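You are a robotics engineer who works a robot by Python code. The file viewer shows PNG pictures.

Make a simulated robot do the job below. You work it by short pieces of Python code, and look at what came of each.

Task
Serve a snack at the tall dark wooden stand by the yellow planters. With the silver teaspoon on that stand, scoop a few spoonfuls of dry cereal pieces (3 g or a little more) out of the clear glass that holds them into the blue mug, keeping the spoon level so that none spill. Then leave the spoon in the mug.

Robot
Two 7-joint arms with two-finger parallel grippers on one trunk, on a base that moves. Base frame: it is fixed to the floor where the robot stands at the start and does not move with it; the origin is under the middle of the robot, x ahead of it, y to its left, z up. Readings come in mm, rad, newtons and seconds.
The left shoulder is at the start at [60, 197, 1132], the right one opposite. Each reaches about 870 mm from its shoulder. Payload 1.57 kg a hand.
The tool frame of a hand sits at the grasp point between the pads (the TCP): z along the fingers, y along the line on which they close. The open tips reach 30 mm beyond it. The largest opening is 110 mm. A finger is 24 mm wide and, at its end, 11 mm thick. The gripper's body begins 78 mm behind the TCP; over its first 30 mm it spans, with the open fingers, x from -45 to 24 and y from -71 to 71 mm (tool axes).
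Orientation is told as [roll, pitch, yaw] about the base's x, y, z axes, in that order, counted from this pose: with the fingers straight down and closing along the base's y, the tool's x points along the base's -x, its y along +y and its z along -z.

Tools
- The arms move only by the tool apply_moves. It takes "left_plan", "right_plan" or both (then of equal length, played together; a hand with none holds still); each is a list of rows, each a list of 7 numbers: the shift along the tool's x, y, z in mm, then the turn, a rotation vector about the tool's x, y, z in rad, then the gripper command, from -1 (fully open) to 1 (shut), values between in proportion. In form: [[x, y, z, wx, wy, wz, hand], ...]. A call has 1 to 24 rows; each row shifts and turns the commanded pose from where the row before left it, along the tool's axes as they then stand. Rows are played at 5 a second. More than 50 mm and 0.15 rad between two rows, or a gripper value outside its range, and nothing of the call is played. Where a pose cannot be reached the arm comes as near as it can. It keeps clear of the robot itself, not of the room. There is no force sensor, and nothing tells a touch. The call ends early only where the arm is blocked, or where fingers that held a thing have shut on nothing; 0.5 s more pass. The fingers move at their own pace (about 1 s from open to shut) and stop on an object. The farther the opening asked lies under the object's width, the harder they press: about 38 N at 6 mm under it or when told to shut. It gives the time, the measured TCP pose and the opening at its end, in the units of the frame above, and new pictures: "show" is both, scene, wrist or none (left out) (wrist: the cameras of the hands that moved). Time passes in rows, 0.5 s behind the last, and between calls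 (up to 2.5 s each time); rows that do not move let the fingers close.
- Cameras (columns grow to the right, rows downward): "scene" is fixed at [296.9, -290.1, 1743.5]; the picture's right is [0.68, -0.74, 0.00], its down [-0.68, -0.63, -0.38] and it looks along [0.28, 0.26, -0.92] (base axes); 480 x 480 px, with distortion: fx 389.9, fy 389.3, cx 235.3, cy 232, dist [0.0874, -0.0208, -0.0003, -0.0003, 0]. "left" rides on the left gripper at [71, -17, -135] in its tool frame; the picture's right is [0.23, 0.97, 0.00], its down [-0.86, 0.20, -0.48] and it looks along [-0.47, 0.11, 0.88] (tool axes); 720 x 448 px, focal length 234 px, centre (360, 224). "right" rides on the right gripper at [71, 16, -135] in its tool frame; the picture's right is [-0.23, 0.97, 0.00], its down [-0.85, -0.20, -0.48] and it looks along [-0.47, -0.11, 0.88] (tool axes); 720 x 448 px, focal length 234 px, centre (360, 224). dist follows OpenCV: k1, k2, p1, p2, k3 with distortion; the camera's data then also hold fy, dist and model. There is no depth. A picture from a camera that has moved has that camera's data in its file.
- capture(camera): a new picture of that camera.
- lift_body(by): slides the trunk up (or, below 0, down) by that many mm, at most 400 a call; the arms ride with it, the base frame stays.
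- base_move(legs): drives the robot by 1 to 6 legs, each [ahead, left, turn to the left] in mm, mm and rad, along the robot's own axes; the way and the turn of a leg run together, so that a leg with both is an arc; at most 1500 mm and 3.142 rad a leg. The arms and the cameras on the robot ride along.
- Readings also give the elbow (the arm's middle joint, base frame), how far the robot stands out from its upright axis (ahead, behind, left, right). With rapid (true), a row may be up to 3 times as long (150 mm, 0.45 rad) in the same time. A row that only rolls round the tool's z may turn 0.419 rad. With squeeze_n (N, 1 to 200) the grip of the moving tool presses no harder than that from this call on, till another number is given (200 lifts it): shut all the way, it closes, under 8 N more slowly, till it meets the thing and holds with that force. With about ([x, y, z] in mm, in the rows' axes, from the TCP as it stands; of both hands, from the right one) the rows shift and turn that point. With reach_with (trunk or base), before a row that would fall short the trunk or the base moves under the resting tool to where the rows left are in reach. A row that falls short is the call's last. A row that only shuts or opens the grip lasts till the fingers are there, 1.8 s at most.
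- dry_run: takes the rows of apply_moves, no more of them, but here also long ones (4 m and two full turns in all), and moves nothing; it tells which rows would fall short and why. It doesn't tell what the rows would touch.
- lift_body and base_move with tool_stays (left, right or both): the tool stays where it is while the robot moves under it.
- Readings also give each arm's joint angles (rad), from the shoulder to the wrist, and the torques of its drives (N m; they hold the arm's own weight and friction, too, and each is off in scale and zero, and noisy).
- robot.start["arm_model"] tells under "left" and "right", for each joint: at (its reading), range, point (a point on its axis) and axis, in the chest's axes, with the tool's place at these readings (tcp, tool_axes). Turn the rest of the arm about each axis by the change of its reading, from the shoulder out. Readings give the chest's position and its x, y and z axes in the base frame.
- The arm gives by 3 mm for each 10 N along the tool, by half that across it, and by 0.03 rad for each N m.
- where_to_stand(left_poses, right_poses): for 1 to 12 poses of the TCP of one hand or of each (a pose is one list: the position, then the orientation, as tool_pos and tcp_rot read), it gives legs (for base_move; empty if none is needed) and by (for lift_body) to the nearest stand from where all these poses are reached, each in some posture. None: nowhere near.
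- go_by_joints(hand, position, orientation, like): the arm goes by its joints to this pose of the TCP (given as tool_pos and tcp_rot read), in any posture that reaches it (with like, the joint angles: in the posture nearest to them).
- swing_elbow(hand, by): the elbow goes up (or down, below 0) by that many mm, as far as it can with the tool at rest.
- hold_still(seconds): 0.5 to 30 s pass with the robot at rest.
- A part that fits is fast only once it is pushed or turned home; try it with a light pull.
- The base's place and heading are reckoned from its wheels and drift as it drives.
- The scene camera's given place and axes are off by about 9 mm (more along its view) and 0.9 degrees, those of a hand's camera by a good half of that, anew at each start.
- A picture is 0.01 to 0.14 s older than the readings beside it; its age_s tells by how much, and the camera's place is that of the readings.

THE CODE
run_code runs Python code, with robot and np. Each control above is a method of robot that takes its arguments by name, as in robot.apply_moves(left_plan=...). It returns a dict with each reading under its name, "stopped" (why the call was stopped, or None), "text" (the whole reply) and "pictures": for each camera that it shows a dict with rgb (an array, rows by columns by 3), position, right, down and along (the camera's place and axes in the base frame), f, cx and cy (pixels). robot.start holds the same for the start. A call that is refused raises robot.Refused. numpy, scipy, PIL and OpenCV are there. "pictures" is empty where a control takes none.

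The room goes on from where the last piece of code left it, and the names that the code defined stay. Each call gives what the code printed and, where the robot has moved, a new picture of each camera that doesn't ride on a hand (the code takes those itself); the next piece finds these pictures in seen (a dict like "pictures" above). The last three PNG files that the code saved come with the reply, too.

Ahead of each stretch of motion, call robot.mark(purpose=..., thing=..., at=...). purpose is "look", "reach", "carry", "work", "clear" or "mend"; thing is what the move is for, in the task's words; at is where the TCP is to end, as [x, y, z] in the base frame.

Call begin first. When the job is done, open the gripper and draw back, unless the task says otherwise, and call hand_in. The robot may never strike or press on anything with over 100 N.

Request:
begin()

```text
The code runs in /workdir/runs/start0.
t: 0.0
left_tool_pos: [569.6, 129.7, 1104.2]
left_tcp_rot: [-0.001, 0.001, 0.002]
left_opening: 110.0
left_joint angles: [-0.136, 0.583, -0.009, 1.171, 0.005, 1.386, 0.129]
left_joint torques: [0.69, -16.1, 1.29, -6.56, 0.16, 0.12, -0.14]
left_elbow: [258.2, 170.3, 1372.8]
right_tool_pos: [341.8, -294.9, 1079.6]
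right_tcp_rot: [-0.001, 0.001, 0.0]
right_opening: 110.0
right_joint angles: [0.262, -0.087, -0.065, 2.171, -0.005, 1.058, -0.323]
right_joint torques: [-0.18, -6.17, 0.81, -6.39, -0.01, 0.0, -0.02]
right_elbow: [66.8, -200.8, 1444.8]
trunk travel left (down, up): [-627.0, 363.0]
robot x, y, heading: [-1.4, -1.4, -0.002]
stands out: [614.0, 289.0, 272.0, 364.0]
chest position: [2.5, -1.5, 1131.2]
chest axes: [[1.0, 0.0, -0.002], [0.0, 1.0, 0.0005], [0.002, -0.0005, 1.0]]
at 0 s; pictures: scene
```

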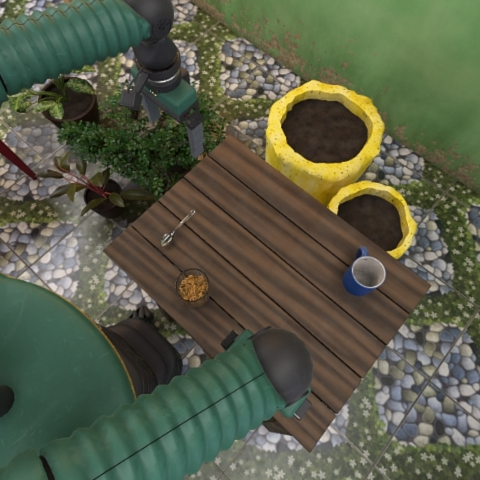

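```python
from PIL import Image
import cv2, json
s=robot.start
print({k:(v if k not in('pictures','text') else None) for k,v in s.items()})
P={}
for c in ['scene','left','right']:
    r=robot.capture(camera=c)
    P[c]=r['pictures'][c]
    print(c,{k:v for k,v in P[c].items() if k!='rgb'})
Image.fromarray(P['scene']['rgb']).resize((1440,1440),Image.LANCZOS).save('s.png')
Image.fromarray(P['left']['rgb']).resize((1440,896),Image.LANCZOS).save('l.png')
Image.fromarray(P['right']['rgb']).resize((1440,896),Image.LANCZOS).save('r.png')
```

```text
{'stopped': None, 'text': None, 't': 0.0, 'left_tool_pos': [569.6, 129.7, 1104.2], 'left_tcp_rot': [-0.001, 0.001, 0.002], 'left_opening': 110.0, 'left_joint angles': [-0.136, 0.583, -0.009, 1.171, 0.005, 1.386, 0.129], 'left_joint torques': [0.69, -16.1, 1.29, -6.56, 0.16, 0.12, -0.14], 'left_elbow': [258.2, 170.3, 1372.8], 'right_tool_pos': [341.8, -294.9, 1079.6], 'right_tcp_rot': [-0.001, 0.001, 0.0], 'right_opening': 110.0, 'right_joint angles': [0.262, -0.087, -0.065, 2.171, -0.005, 1.058, -0.323], 'right_joint torques': [-0.18, -6.17, 0.81, -6.39, -0.01, 0.0, -0.02], 'right_elbow': [66.8, -200.8, 1444.8], 'trunk travel left (down, up)': [-627.0, 363.0], 'robot x, y, heading': [-1.4, -1.4, -0.002], 'stands out': [614.0, 289.0, 272.0, 364.0], 'chest position': [2.5, -1.5, 1131.2], 'chest axes': [[1.0, 0.0, -0.002], [0.0, 1.0, 0.0005], [0.002, -0.0005, 1.0]], 'pictures': None, 'arm_model': {'left': {'at': [-0.13666, 0.58294, -0.0082, 1.17146, 0.00454, 1.38579, 0.12828], 'range': [[-2.25147, 2.25147], [-0.31416, 2.70526], [-2.56563, 2.56563], [0.03491, 2.56563], [-2.86234, 2.86234], [-2.00713, 2.00713], [-3.00197, 3.00197]], 'point': [[58.0, 197.7, -99.0], [57.8, 197.8, 1.0], [108.5, 190.8, 78.9], [256.1, 170.8, 241.2], [359.0,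 157.3, 258.2], [564.2, 130.7, 220.2], [564.4, 130.7, 150.2]], 'axis': [[-0.002, 0.0005, 1.0], [0.1362, 0.9907, -0.0002], [-0.5437, 0.0746, -0.8359], [0.1294, 0.9916, 0.0043], [-0.9754, 0.1265, 0.1806], [0.1286, 0.9917, -0.0001], [-0.0034, 0.0006, 1.0]], 'slides': [False, False, False, False, False, False, False], 'tcp': [565.0, 130.6, -22.8], 'tool_axes': [[-1.0, 0.0006, -0.0034], [0.0006, 1.0, -0.0006], [0.0034, -0.0006, -1.0]]}, 'right': {'at': [0.2611, -0.08762, -0.06528, 2.17049, -0.00611, 1.05767, -0.32323], 'range': [[-2.25147, 2.25147], [-0.31416, 2.70526], [-2.56563, 2.56563], [0.03491, 2.56563], [-2.86234, 2.86234], [-2.00713, 2.00713], [-3.00197, 3.00197]], 'point': [[58.0, -196.7, -98.8], [57.8, -196.6, 1.2], [49.7, -194.5, 94.0], [64.4, -200.8, 313.7], [162.7, -233.9, 296.3], [336.8, -292.2, 193.6], [337.0, -292.2, 123.6]], 'axis': [[0.002, -0.0005, -1.0], [0.2582, 0.9661, 0.0], [-0.0864, 0.0231, 0.996], [0.3203, 0.9473, 0.0059], [0.8276, -0.2768, -0.4884], [0.3175, 0.9483, 0.0006], [0.003, -0.0004, -1.0]], 'slides': [False, False, False, False, False, False, False], 'tcp': [337.5, -292.3, -49.4], 'tool_axes': [[-1.0, 0.0, -0.003], [0.0, 1.0, -0.0004], [0.003, -0.0004, -1.0]]}}}
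scene {'position': array([ 296.9, -290.1, 1743.5]), 'right': array([ 0.6771, -0.7359,  0.    ]), 'down': array([-0.6795, -0.6252, -0.384 ]), 'along': array([ 0.2826,  0.26  , -0.9233]), 'f': 389.9, 'cx': 235.3, 'cy': 232.0, 'fy': 389.3, 'dist': array([ 0.0874, -0.0208, -0.0003, -0.0003,  0.    ]), 'model': 'radial', 'age_s': 0.021}
left {'position': array([ 497. ,  111.5, 1239.3]), 'right': array([-2.273e-01,  9.738e-01, -4.000e-04]), 'down': array([0.8558, 0.1999, 0.4773]), 'along': array([ 0.4648,  0.1081, -0.8788]), 'f': 234.3, 'cx': 360.0, 'cy': 224.0, 'age_s': 0.042}
right {'position': array([ 269.6, -275.4, 1212.7]), 'right': array([2.269e-01, 9.740e-01, 3.000e-04]), 'down': array([ 0.8549, -0.1993,  0.4791]), 'along': array([ 0.4666, -0.1084, -0.8778]), 'f': 234.3, 'cx': 360.0, 'cy': 224.0, 'age_s': 0.027}
at 0 s; pictures: s.png, l.png, r.png
```

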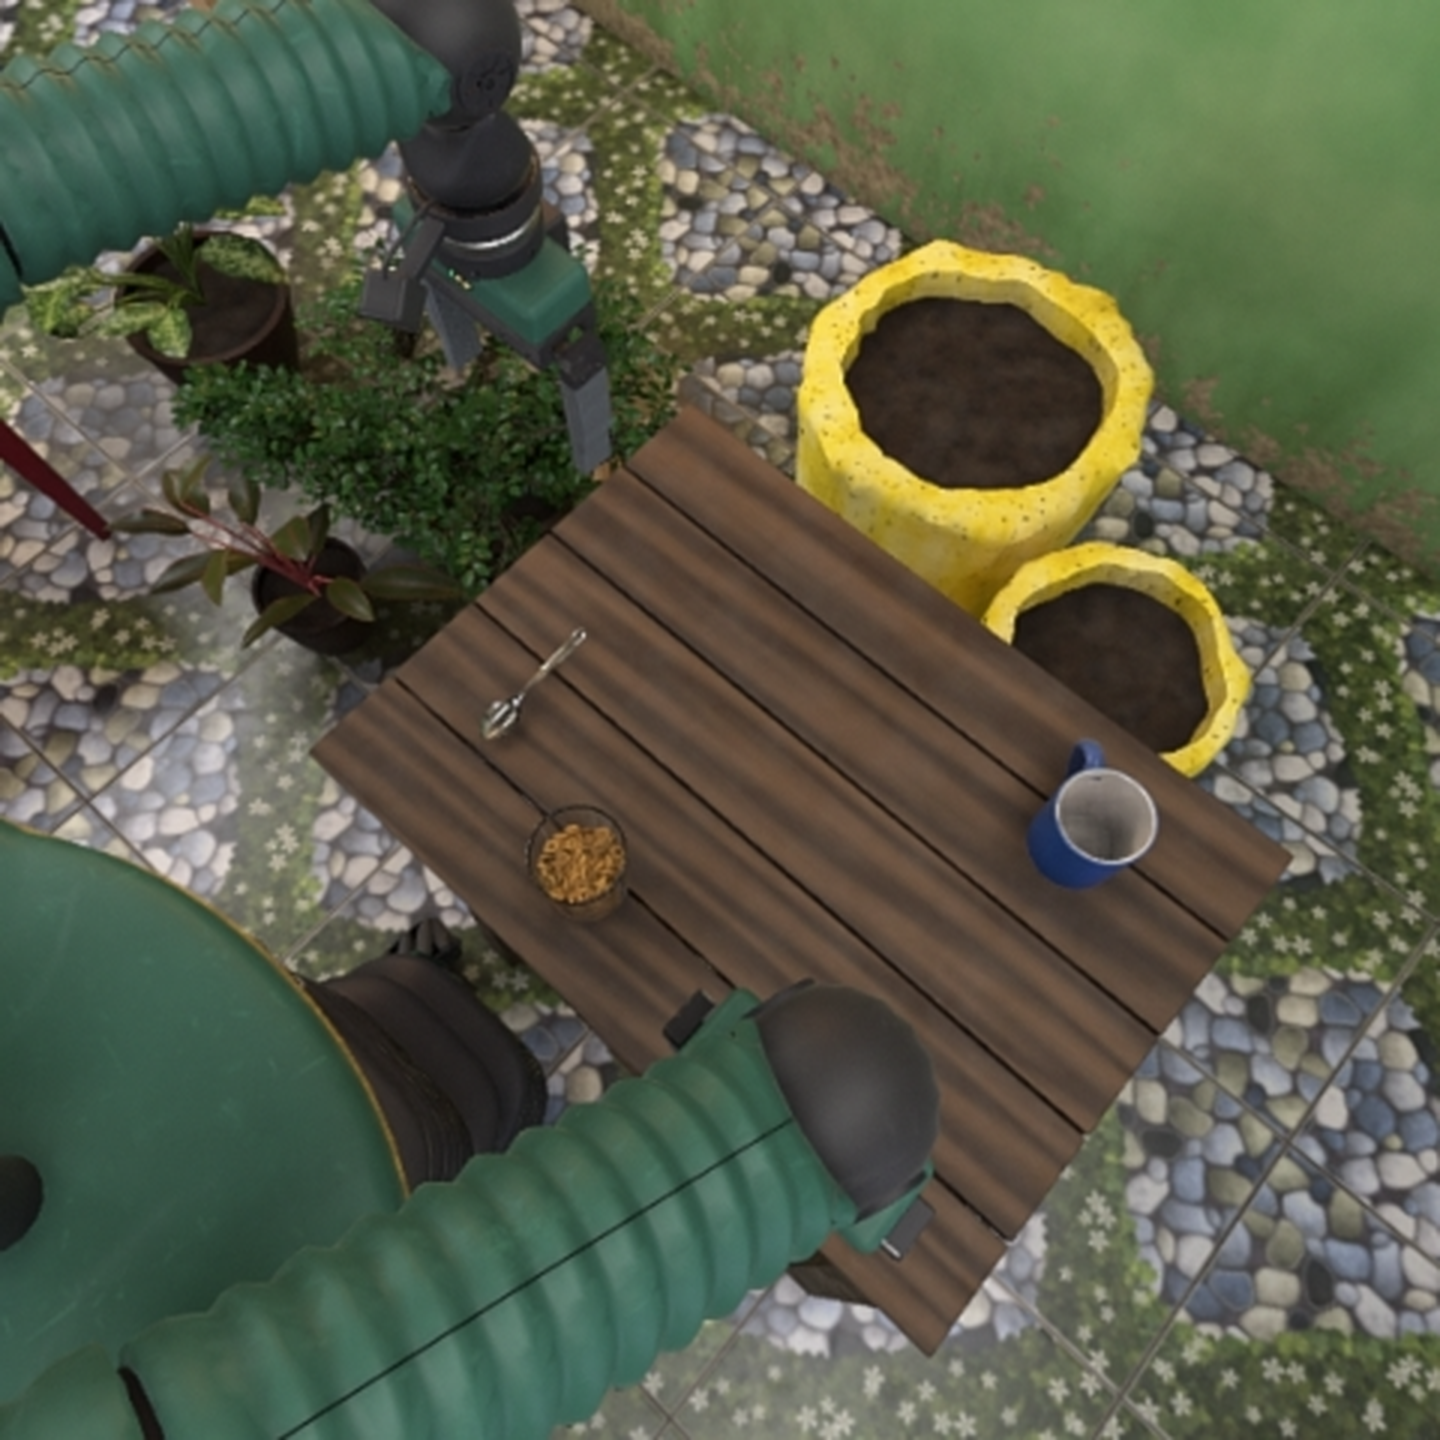

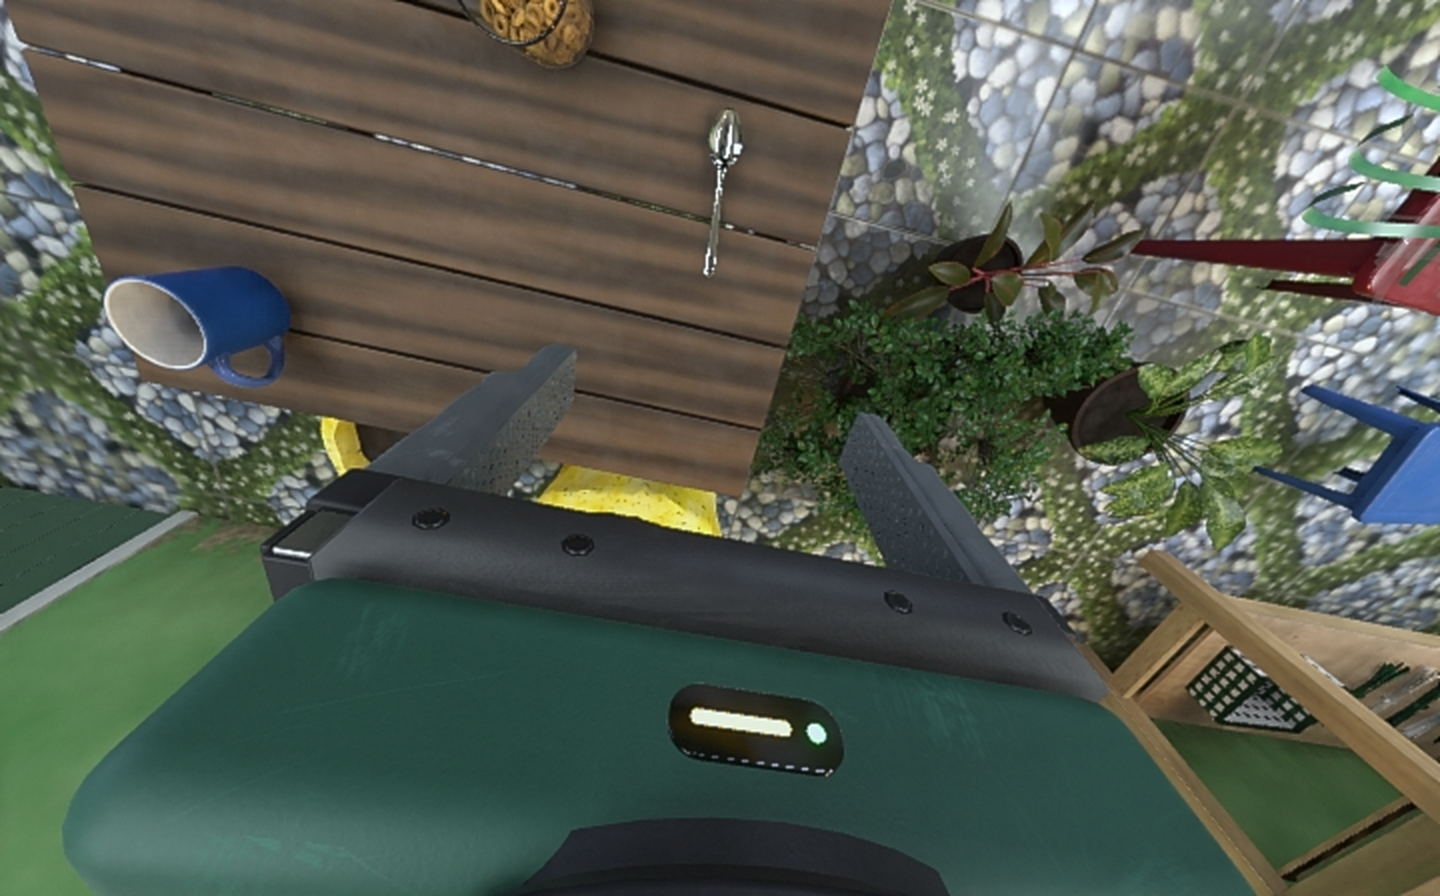

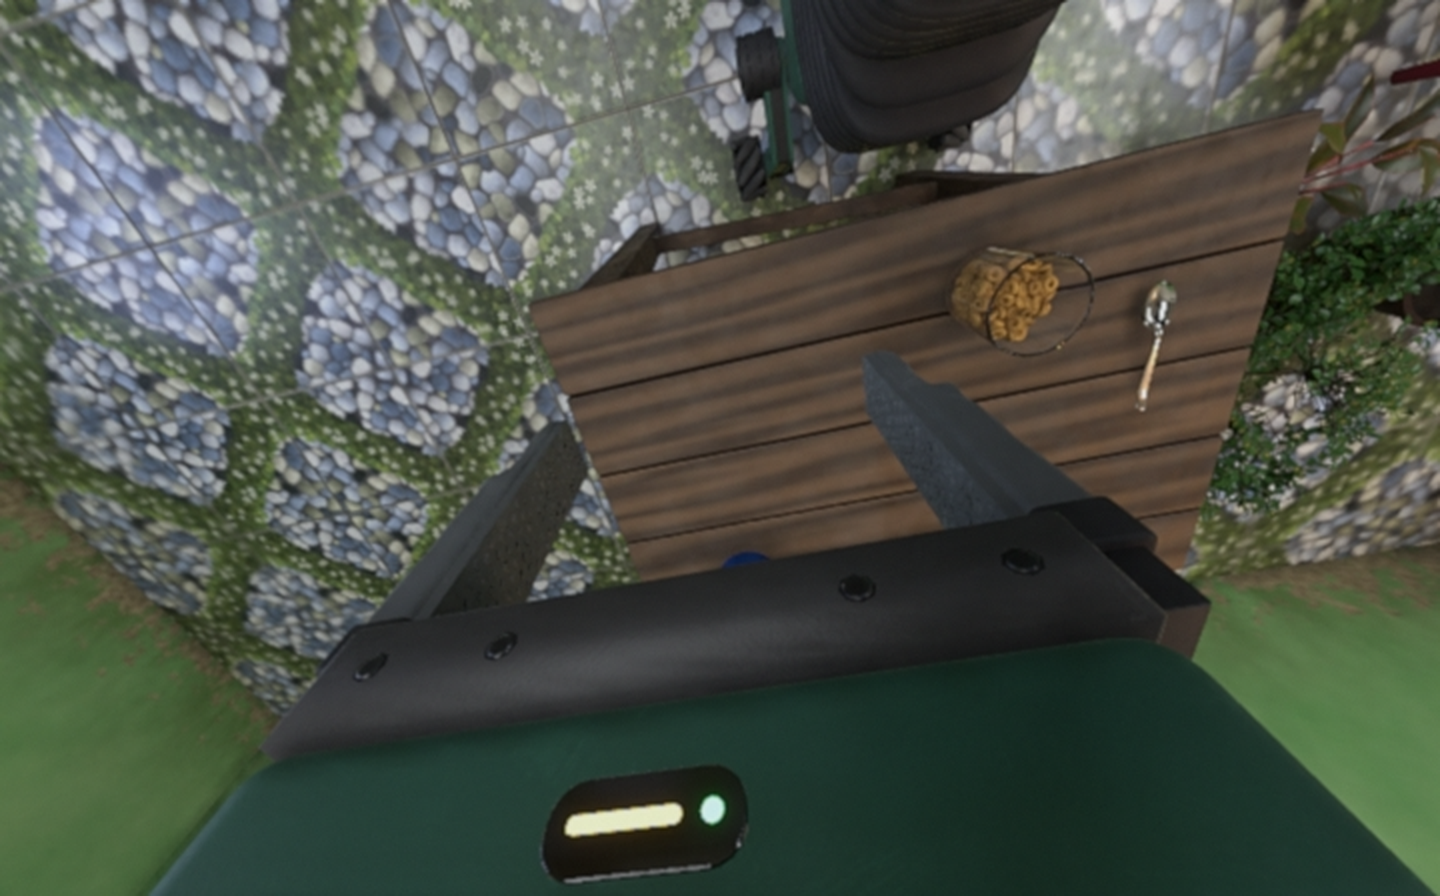

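```python
from scipy.spatial.transform import Rotation as Rot
from scipy.optimize import least_squares
from PIL import ImageDraw
def ray(p,u,v):
    if 'dist' in p:
        K=np.array([[p['f'],0,p['cx']],[0,p['fy'],p['cy']],[0,0,1.]])
        x,y=cv2.undistortPoints(np.array([[[u,v]]],float),K,np.array(p['dist']))[0,0]
    else:
        x,y=(u-p['cx'])/p['f'],(v-p['cy'])/p['f']
    d=x*np.array(p['right'])+y*np.array(p['down'])+np.array(p['along'])
    return np.array(p['position'],float),d/np.linalg.norm(d)
def proj(p,X):
    X=np.atleast_2d(np.array(X,float))-p['position']
    x=X@p['right'];y=X@p['down'];z=X@p['along']
    x=x/z;y=y/z
    if 'dist' in p:
        k1,k2,p1,p2,k3=p['dist'];r2=x*x+y*y
        f=1+k1*r2+k2*r2**2+k3*r2**3
        x,y=x*f+2*p1*x*y+p2*(r2+2*x*x),y*f+p1*(r2+2*y*y)+2*p2*x*y
    return np.stack([p['cx']+p['f']*x,p['cy']+p.get('fy',p['f'])*y],-1)
def onz(p,u,v,z):
    o,d=ray(p,u,v);return o+d*(z-o[2])/d[2]
def tri(obs):
    A=np.zeros((3,3));b=np.zeros(3);R=[ray(*o) for o in obs]
    for o,d in R:
        M=np.eye(3)-np.outer(d,d);A+=M;b+=M@o
    X=np.linalg.solve(A,b)
    return X.round(1),[round(float(np.linalg.norm(np.cross(X-o,d))),1) for o,d in R]
def crop(p,box,sc,name=None,pts=None,grid=10):
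    x0,y0,x1,y1=box
    im=Image.fromarray(p['rgb']).crop(box).resize(((x1-x0)*sc,(y1-y0)*sc),Image.BICUBIC)
    d=ImageDraw.Draw(im)
    if grid:
        for x in range((x0//grid+1)*grid,x1,grid):
            d.line([((x-x0+.5)*sc,0),((x-x0+.5)*sc,8)],fill='white');d.text(((x-x0+.5)*sc-8,10),str(x),fill='white')
        for y in range((y0//grid+1)*grid,y1,grid):
            d.line([(0,(y-y0+.5)*sc),(8,(y-y0+.5)*sc)],fill='white');d.text((10,(y-y0+.5)*sc-5),str(y),fill='white')
    if pts is not None:
        for (u,v) in pts:
            a,b=(u-x0+.5)*sc,(v-y0+.5)*sc
            d.ellipse([a-1.5,b-1.5,a+1.5,b+1.5],fill='red')
    if name: im.save(name)
    return im
crop(P['scene'],(140,195,230,315),10,'a.png')
crop(P['left'],(220,0,400,150),7,'b.png')
crop(P['right'],(465,110,605,215),9,'c.png')
sc,L,R=P['scene'],P['left'],P['right']
def S3(u,v):return (sc,u/3-.33,v/3-.33)
def L2(u,v):return (L,u/2-.25,v/2-.25)
def R2(u,v):return (R,u/2-.25,v/2-.25)
print(tri([S3(311,750),R2(1321,109)]))
print(tri([S3(930,1357),R2(531,303)]))
print(tri([S3(686,374),L2(745,494)]))
print(tri([S3(396,679),R2(1283,238),L2(850,128)]))
print(tri([S3(474,602),R2(1250,347),L2(818,248)]))
print(tri([S3(551,533),R2(1222,435),L2(786,348)]))
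print(tri([S3(624,466),L2(760,430)]))
print(tri([S3(1004,1240),R2(570,397)]))
print(tri([S3(1084,1134),R2(601,475),L2(22,46)]))
```

```text
(array([323.3, 220.7, 739.6]), [0.4, 0.4])
(array([ 326.2, -493.6,  702.2]), [2.3, 2.3])
(array([801. , 211.5, 802.8]), [19.7, 19.7])
(array([420.9, 210.7, 750.5]), [1.3, 1.3, 2.3])
(array([521.9, 213.9, 751.9]), [3.2, 2.3, 2.0])
(array([623.1, 212.9, 752.6]), [4.0, 2.5, 2.6])
(array([714.7, 206.6, 773.7]), [3.7, 3.7])
(array([ 427.1, -483.1,  726.7]), [1.3, 1.3])
(array([ 526.9, -481.6,  735.9]), [4.1, 1.0, 3.1])
at 0 s; pictures: a.png, b.png, c.png
```

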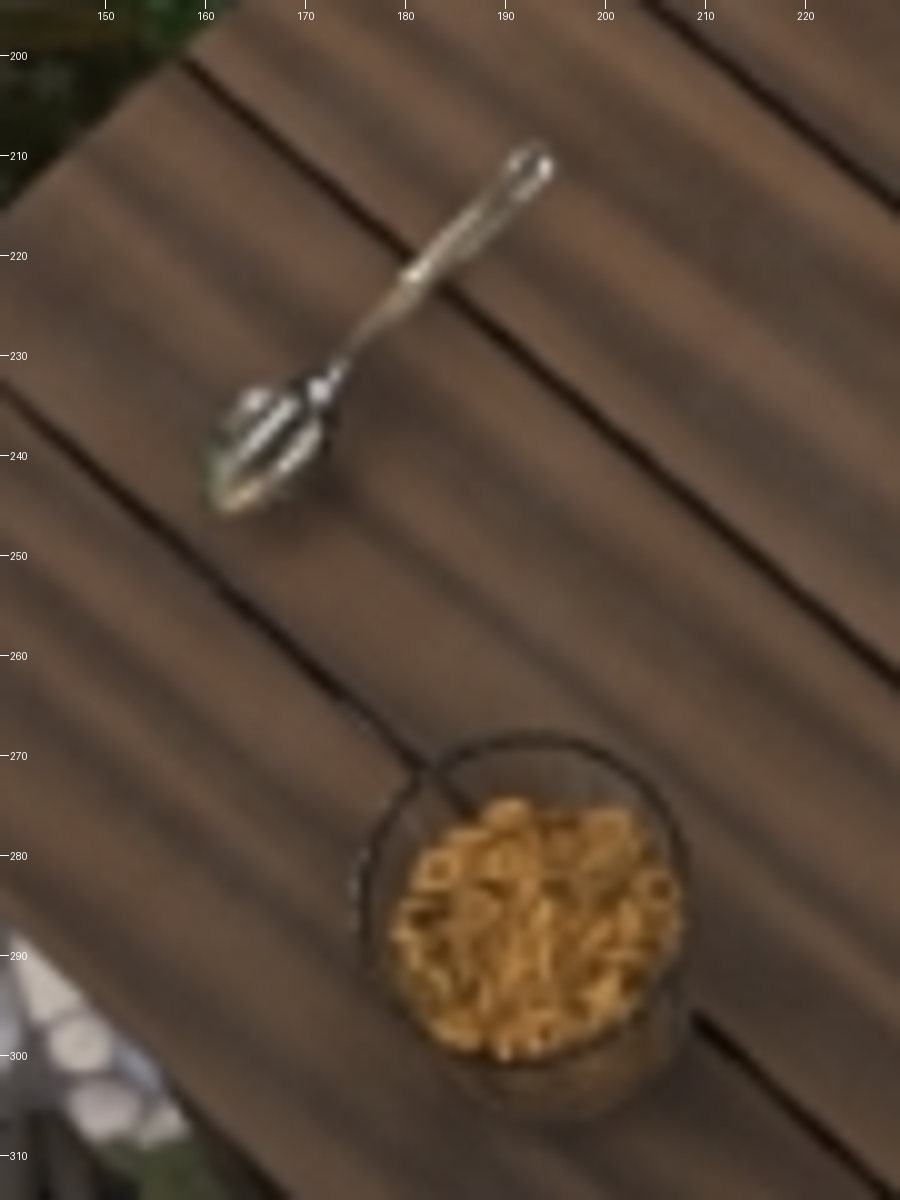

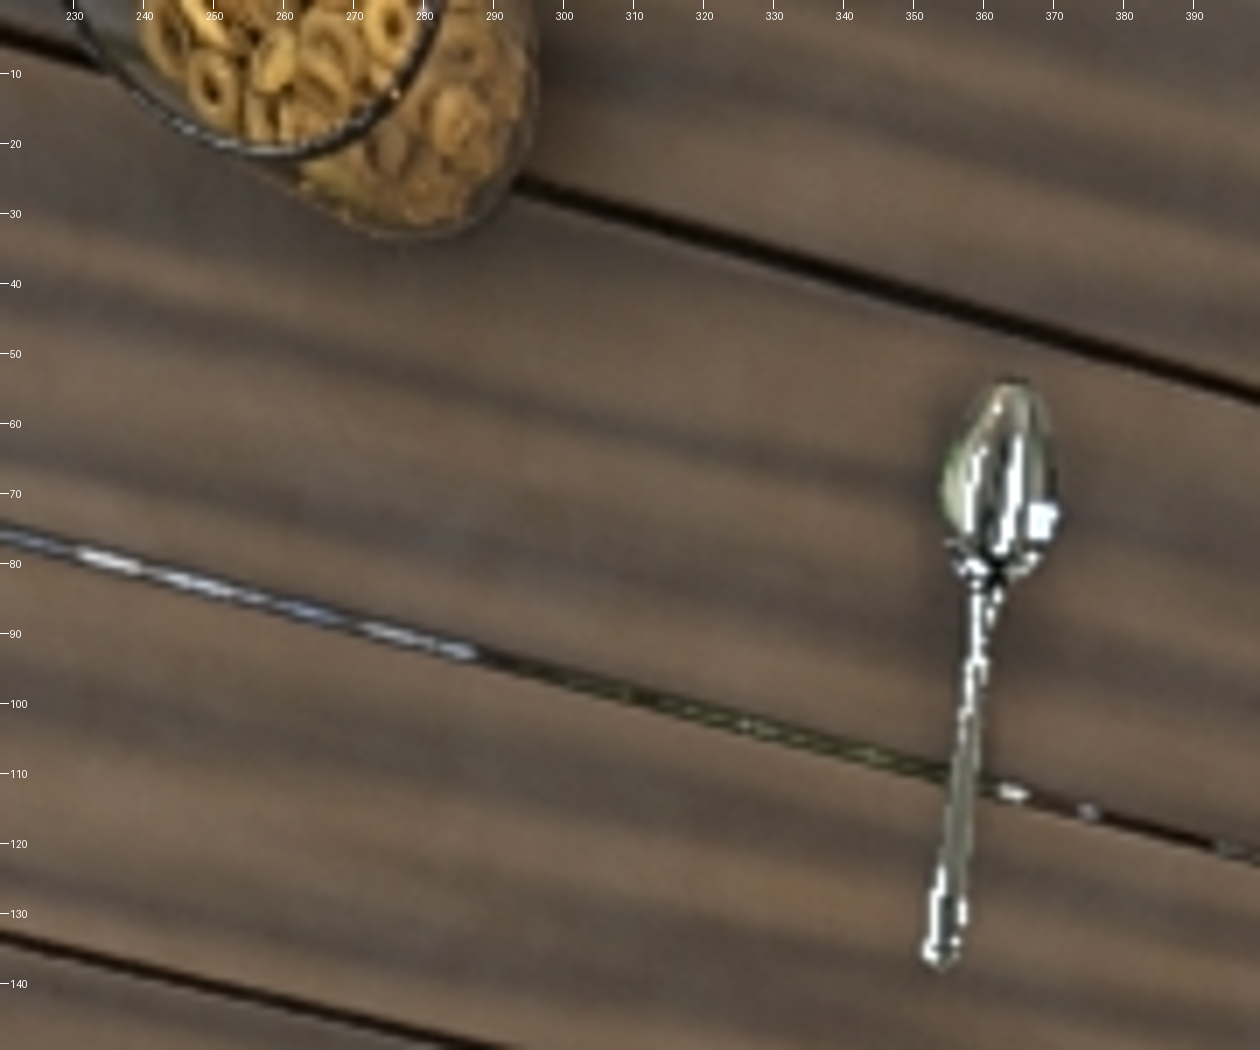

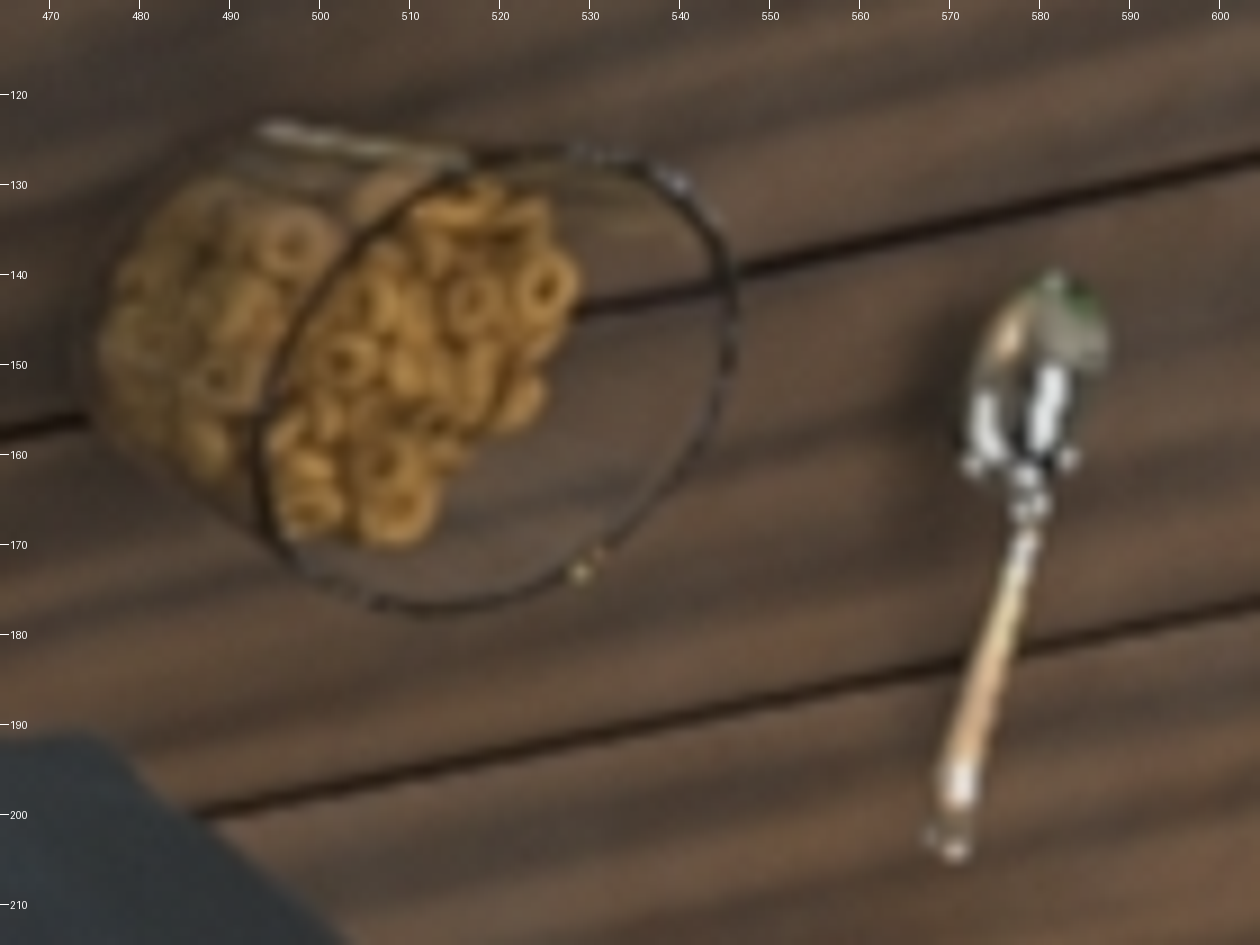

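```python
def sheet(p,pts,name,h=12,sc=12,cols=5):
    rows=(len(pts)+cols-1)//cols
    W=Image.new('RGB',(cols*2*h*sc,rows*2*h*sc))
    for i,(u,v) in enumerate(pts):
        u=int(round(u));v=int(round(v))
        W.paste(crop(p,(u-h,v-h,u+h,v+h),sc,grid=5),((i%cols)*2*h*sc,(i//cols)*2*h*sc))
    W.save(name)
sheet(sc,[(a/3,b/3) for a,b in [(311,750),(396,679),(474,602),(551,533),(624,466),(686,394),(930,1357),(1004,1240),(1084,1134),(1160,1033),(1226,942),(1292,857)]],'a.png')
sheet(L,[(a/2,b/2) for a,b in [(850,128),(818,248),(786,348),(760,430),(745,494),(22,46),(72,184),(140,380)]],'b.png')
sheet(R,[(a/2,b/2) for a,b in [(1321,109),(1283,238),(1250,347),(1222,435),(1203,510),(531,303),(570,397),(601,475),(624,540)]],'c.png')
```

```text
at 0 s; pictures: a.png, b.png, c.png
```

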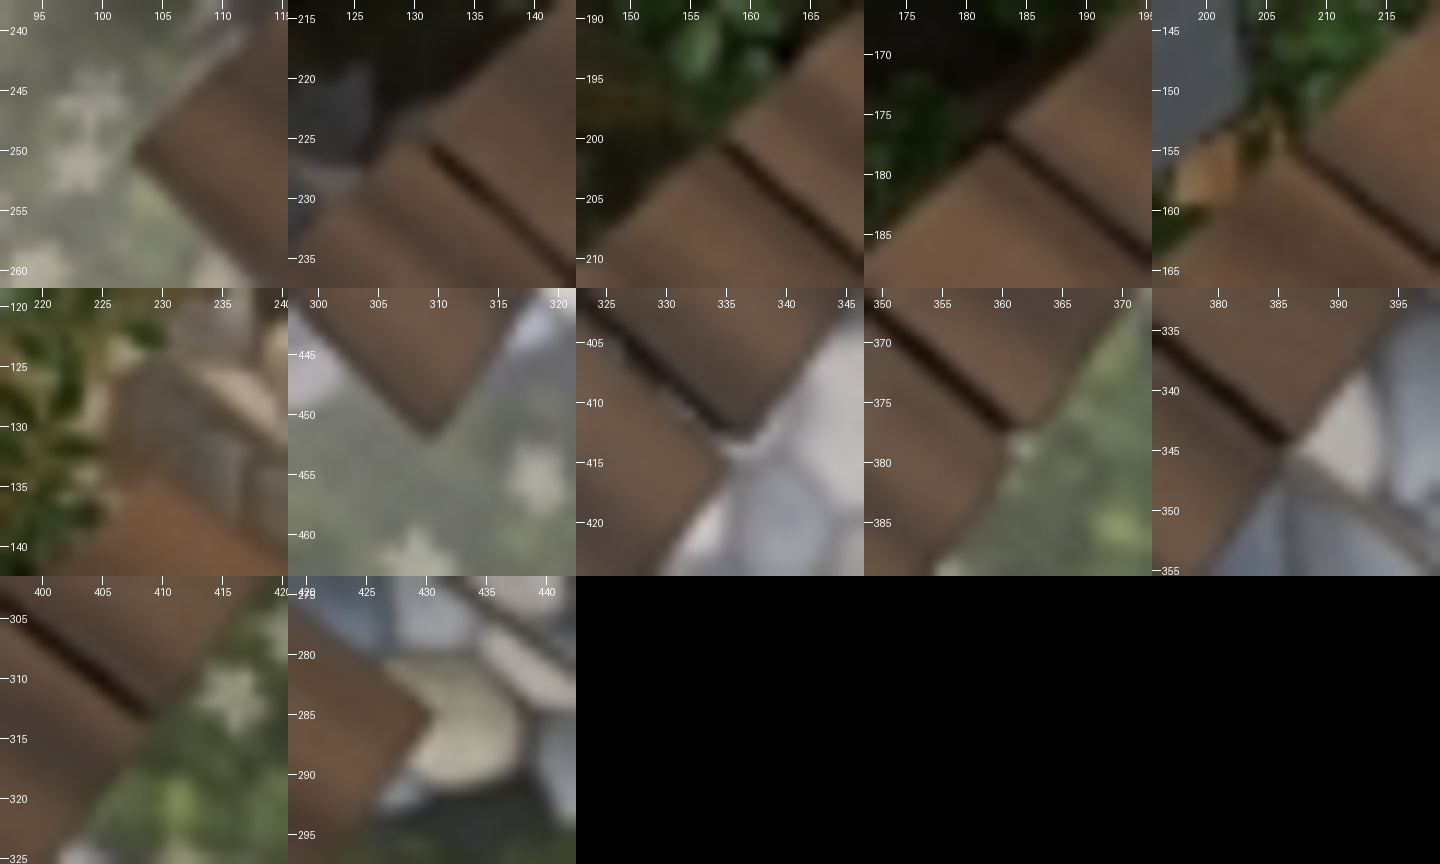

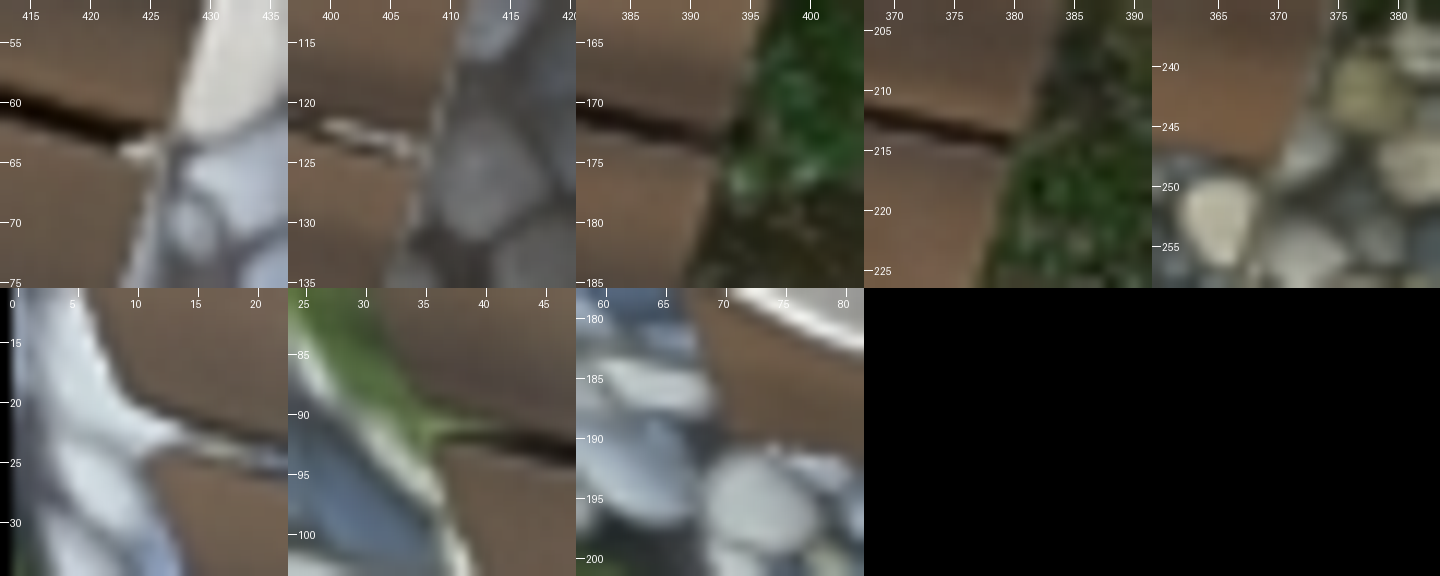

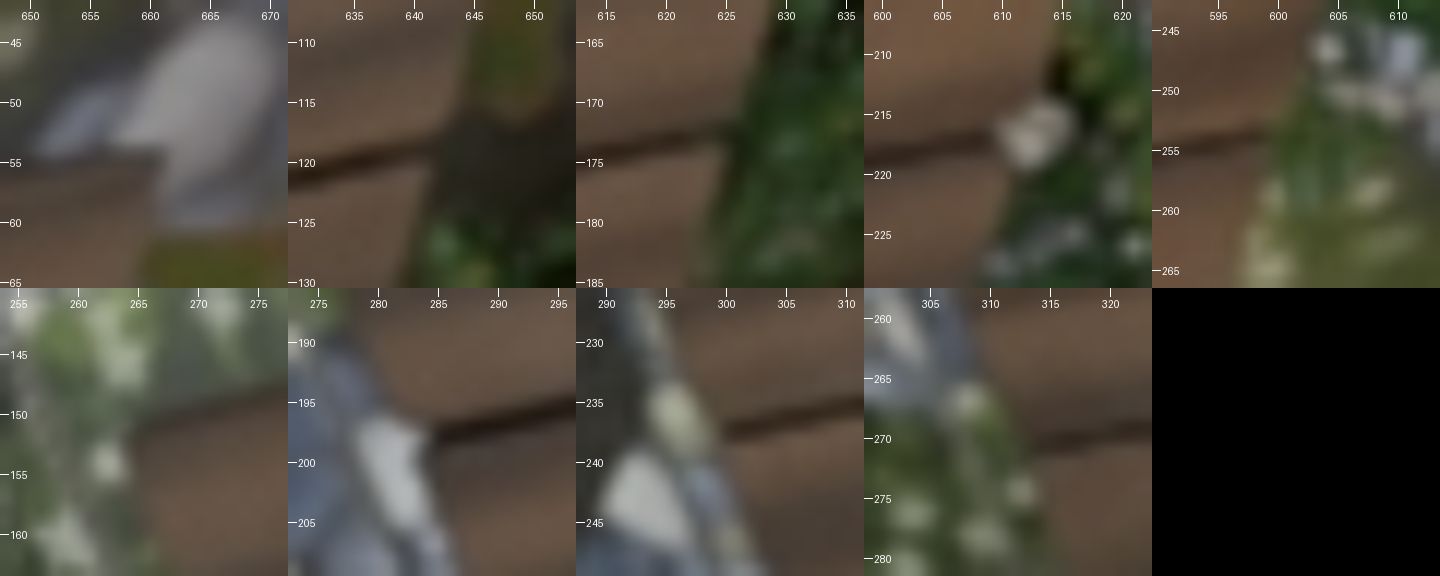

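```python
crop(sc,(330,235,400,305),14,'d.png')
crop(L,(40,120,160,205),10,'e.png')
```

```text
at 0 s; pictures: d.png, e.png
```

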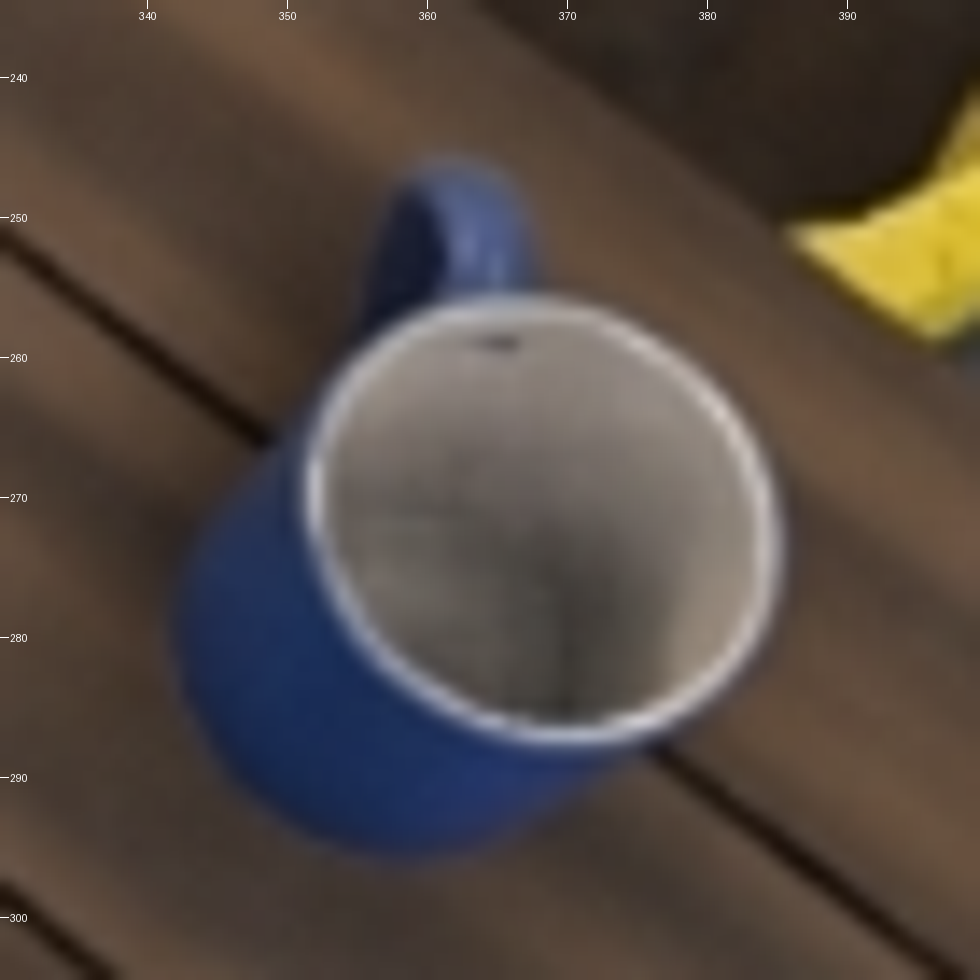

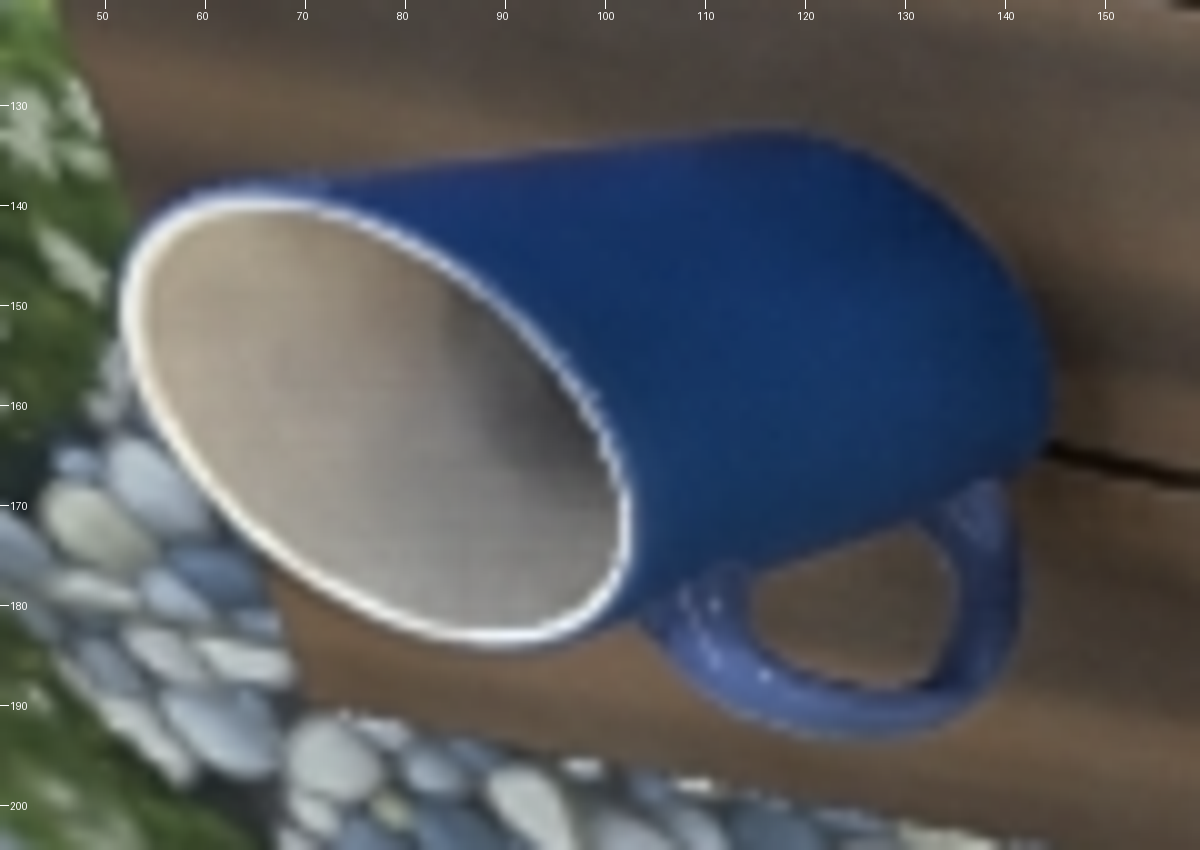

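```python
# table points: index (i,side) i=0..5 ; side 0 = +y
TP={'S':{(0,0):(102.6,250),(1,0):(130.6,225.2),(2,0):(157.3,200.2),(3,0):(182.5,176.7),(4,0):(206.7,154.3),(5,0):(229,133.5),(0,1):(309.3,452.7),(1,1):(336.3,414.3),(2,1):(362,378.3),(3,1):(386.2,345),(4,1):(409.4,313.6),(5,1):(431,285)},
'L':{(1,0):(425.7,63.7),(2,0):(407.8,124),(3,0):(392.7,173.5),(4,0):(380,214.7),(5,0):(369.7,248.6),(2,1):(9.5,22.3),(3,1):(34.7,91.5),(5,1):(70.2,189.8)},
'R':{(0,0):(661.5,53.5),(1,0):(642,118.5),(2,0):(625.7,172.3),(3,0):(612,217),(4,0):(600,253.5),(0,1):(264.3,151),(1,1):(282.7,198.3),(2,1):(299,238),(3,1):(312.5,271)}}
gl={'S':[(140+x/10-.5,195+y/10-.5) for x,y in [(535,738),(620,765),(672,825),(686,900),(660,990),(600,1045),(520,1064),(365,900),(380,830),(440,768)]],
'L':[(220+x/7-.5,y/7-.5) for x,y in [(85,15),(130,80),(190,130),(270,153),(350,131),(405,75),(436,10)]],
'R':[(465+x/9-.5,110+y/9-.5) for x,y in [(560,151),(650,167),(715,235),(730,330),(705,440),(640,525),(540,588),(430,609),(330,590),(272,530),(260,440),(290,335),(360,240),(460,173)]]}
mg={'S':[(330+x/14-.5,235+y/14-.5) for x,y in [(520,305),(630,333),(720,410),(770,530),(745,645),(650,717),(560,737),(450,705),(360,625),(314,490),(345,385),(420,325)]],
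'L':[(40+x/10-.5,120+y/10-.5) for x,y in [(260,203),(380,228),(500,305),(590,410),(626,520),(590,605),(490,637),(380,612),(250,530),(165,420),(130,300),(170,225)]]}
spn={'tip':{'S':(161.3,245.3),'L':(364.3,53.7),'R':(581.7,139.7)},'end':{'S':(194.2,209.2),'L':(353.5,138),'R':(569.8,205)}}
C0={'S':sc,'L':L,'R':R}
def pert(p,d):
    q=dict(p);Rm=Rot.from_rotvec(d[3:6]).as_matrix()
    q['position']=p['position']+d[:3]
    for k in('right','down','along'):q[k]=Rm@p[k]
    return q
def circ(c,n=360):
    t=np.linspace(0,2*np.pi,n,endpoint=False)
    return np.stack([c[0]+c[3]*np.cos(t),c[1]+c[3]*np.sin(t),np.full(n,c[2])],1)
def circres(p,c,pts):
    out=[]
    for u,v in pts:
        X=onz(p,u,v,c[2]);d=X[:2]-c[:2];Y=np.r_[c[:2]+d/np.linalg.norm(d)*c[3],c[2]]
        T=Y+np.array([-d[1],d[0],0])*1e-3
        a,b=proj(p,[Y,T]);t=(b-a)/np.linalg.norm(b-a);e=np.array([u,v])-a
        out.append(e[0]*t[1]-e[1]*t[0])
    return np.array(out)
def tpt(t,i,sd):
    z,yaw,y0,y1=t[:4];x=t[4+i];y=(y0,y1)[sd]
    return np.array([x*np.cos(yaw)-y*np.sin(yaw),x*np.sin(yaw)+y*np.cos(yaw),z])
def res(x):
    cams={k:pert(C0[k],x[6*i:6*i+6]) for i,k in enumerate('SLR')}
    t=x[18:28];g=x[28:32];m=x[32:36];r=[]
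    for k in 'SLR':
        for (i,sd),uv in TP[k].items(): r+=list((proj(cams[k],tpt(t,i,sd))[0]-uv)/.6)
        r+=list(circres(cams[k],g,gl[k])/.4)
        if k in mg:r+=list(circres(cams[k],m,mg[k])/.4)
        r+=list((proj(cams[k],x[36:39])[0]-spn['tip'][k])/.6)+list((proj(cams[k],x[39:42])[0]-spn['end'][k])/.6)
    for i,f in enumerate([1,.55,.55]):
        r+=list(x[6*i:6*i+3]/(6*f))+list(x[6*i+3:6*i+6]/(.0095*f))
    return np.array(r)
x0=np.r_[np.zeros(18),750,0,210,-480,320,420,520,620,720,820,410,-30,840,40,720,-320,850,40,430,110,760,570,120,760]
o=least_squares(res,x0,x_scale='jac');x=o.x
sd=np.sqrt(np.diag(np.linalg.inv(o.jac.T@o.jac)))
np.set_printoptions(suppress=True,precision=3,linewidth=160)
print(o.cost*2,len(o.fun));print(x[:18].reshape(3,6));
for a,b in[(18,28),(28,32),(32,36),(36,39),(39,42)]:print(x[a:b],sd[a:b])
X0=x.copy()
cams={k:pert(C0[k],x[6*i:6*i+6]) for i,k in enumerate('SLR')}
g=x[28:32];m=x[32:36];zt=x[18]
pts=np.r_[circ(g,60),circ([g[0],g[1],zt,g[3]-6],60),circ([g[0],g[1],zt+55,g[3]-3],30)]
crop(cams['R'],(465,110,605,215),9,'c.png',proj(cams['R'],pts))
crop(cams['S'],(140,195,230,315),10,'a.png',proj(cams['S'],pts))
crop(cams['L'],(220,0,400,150),7,'b.png',proj(cams['L'],pts))
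```

```text
76.66981654125618 143
[[ 0.094  7.481 -4.594 -0.01   0.01  -0.008]
 [ 1.644  0.509  4.8   -0.     0.011  0.   ]
 [-1.672 -2.773 -3.411 -0.006  0.008  0.003]]
[ 734.79     0.001  215.221 -488.874  315.074  415.538  518.889  622.457  724.939  824.291] [5.464 0.003 4.046 4.395 2.594 2.574 2.904 3.418 4.137 4.848]
[398.261 -53.016 828.877  39.402] [2.414 2.368 4.398 0.339]
[ 703.368 -342.853  833.101   37.626] [3.783 3.293 4.538 0.349]
[427.298 104.683 748.623] [2.672 3.095 5.369]
[567.907 116.115 739.343] [3.219 3.306 5.719]
at 0 s; pictures: c.png, a.png, b.png
```

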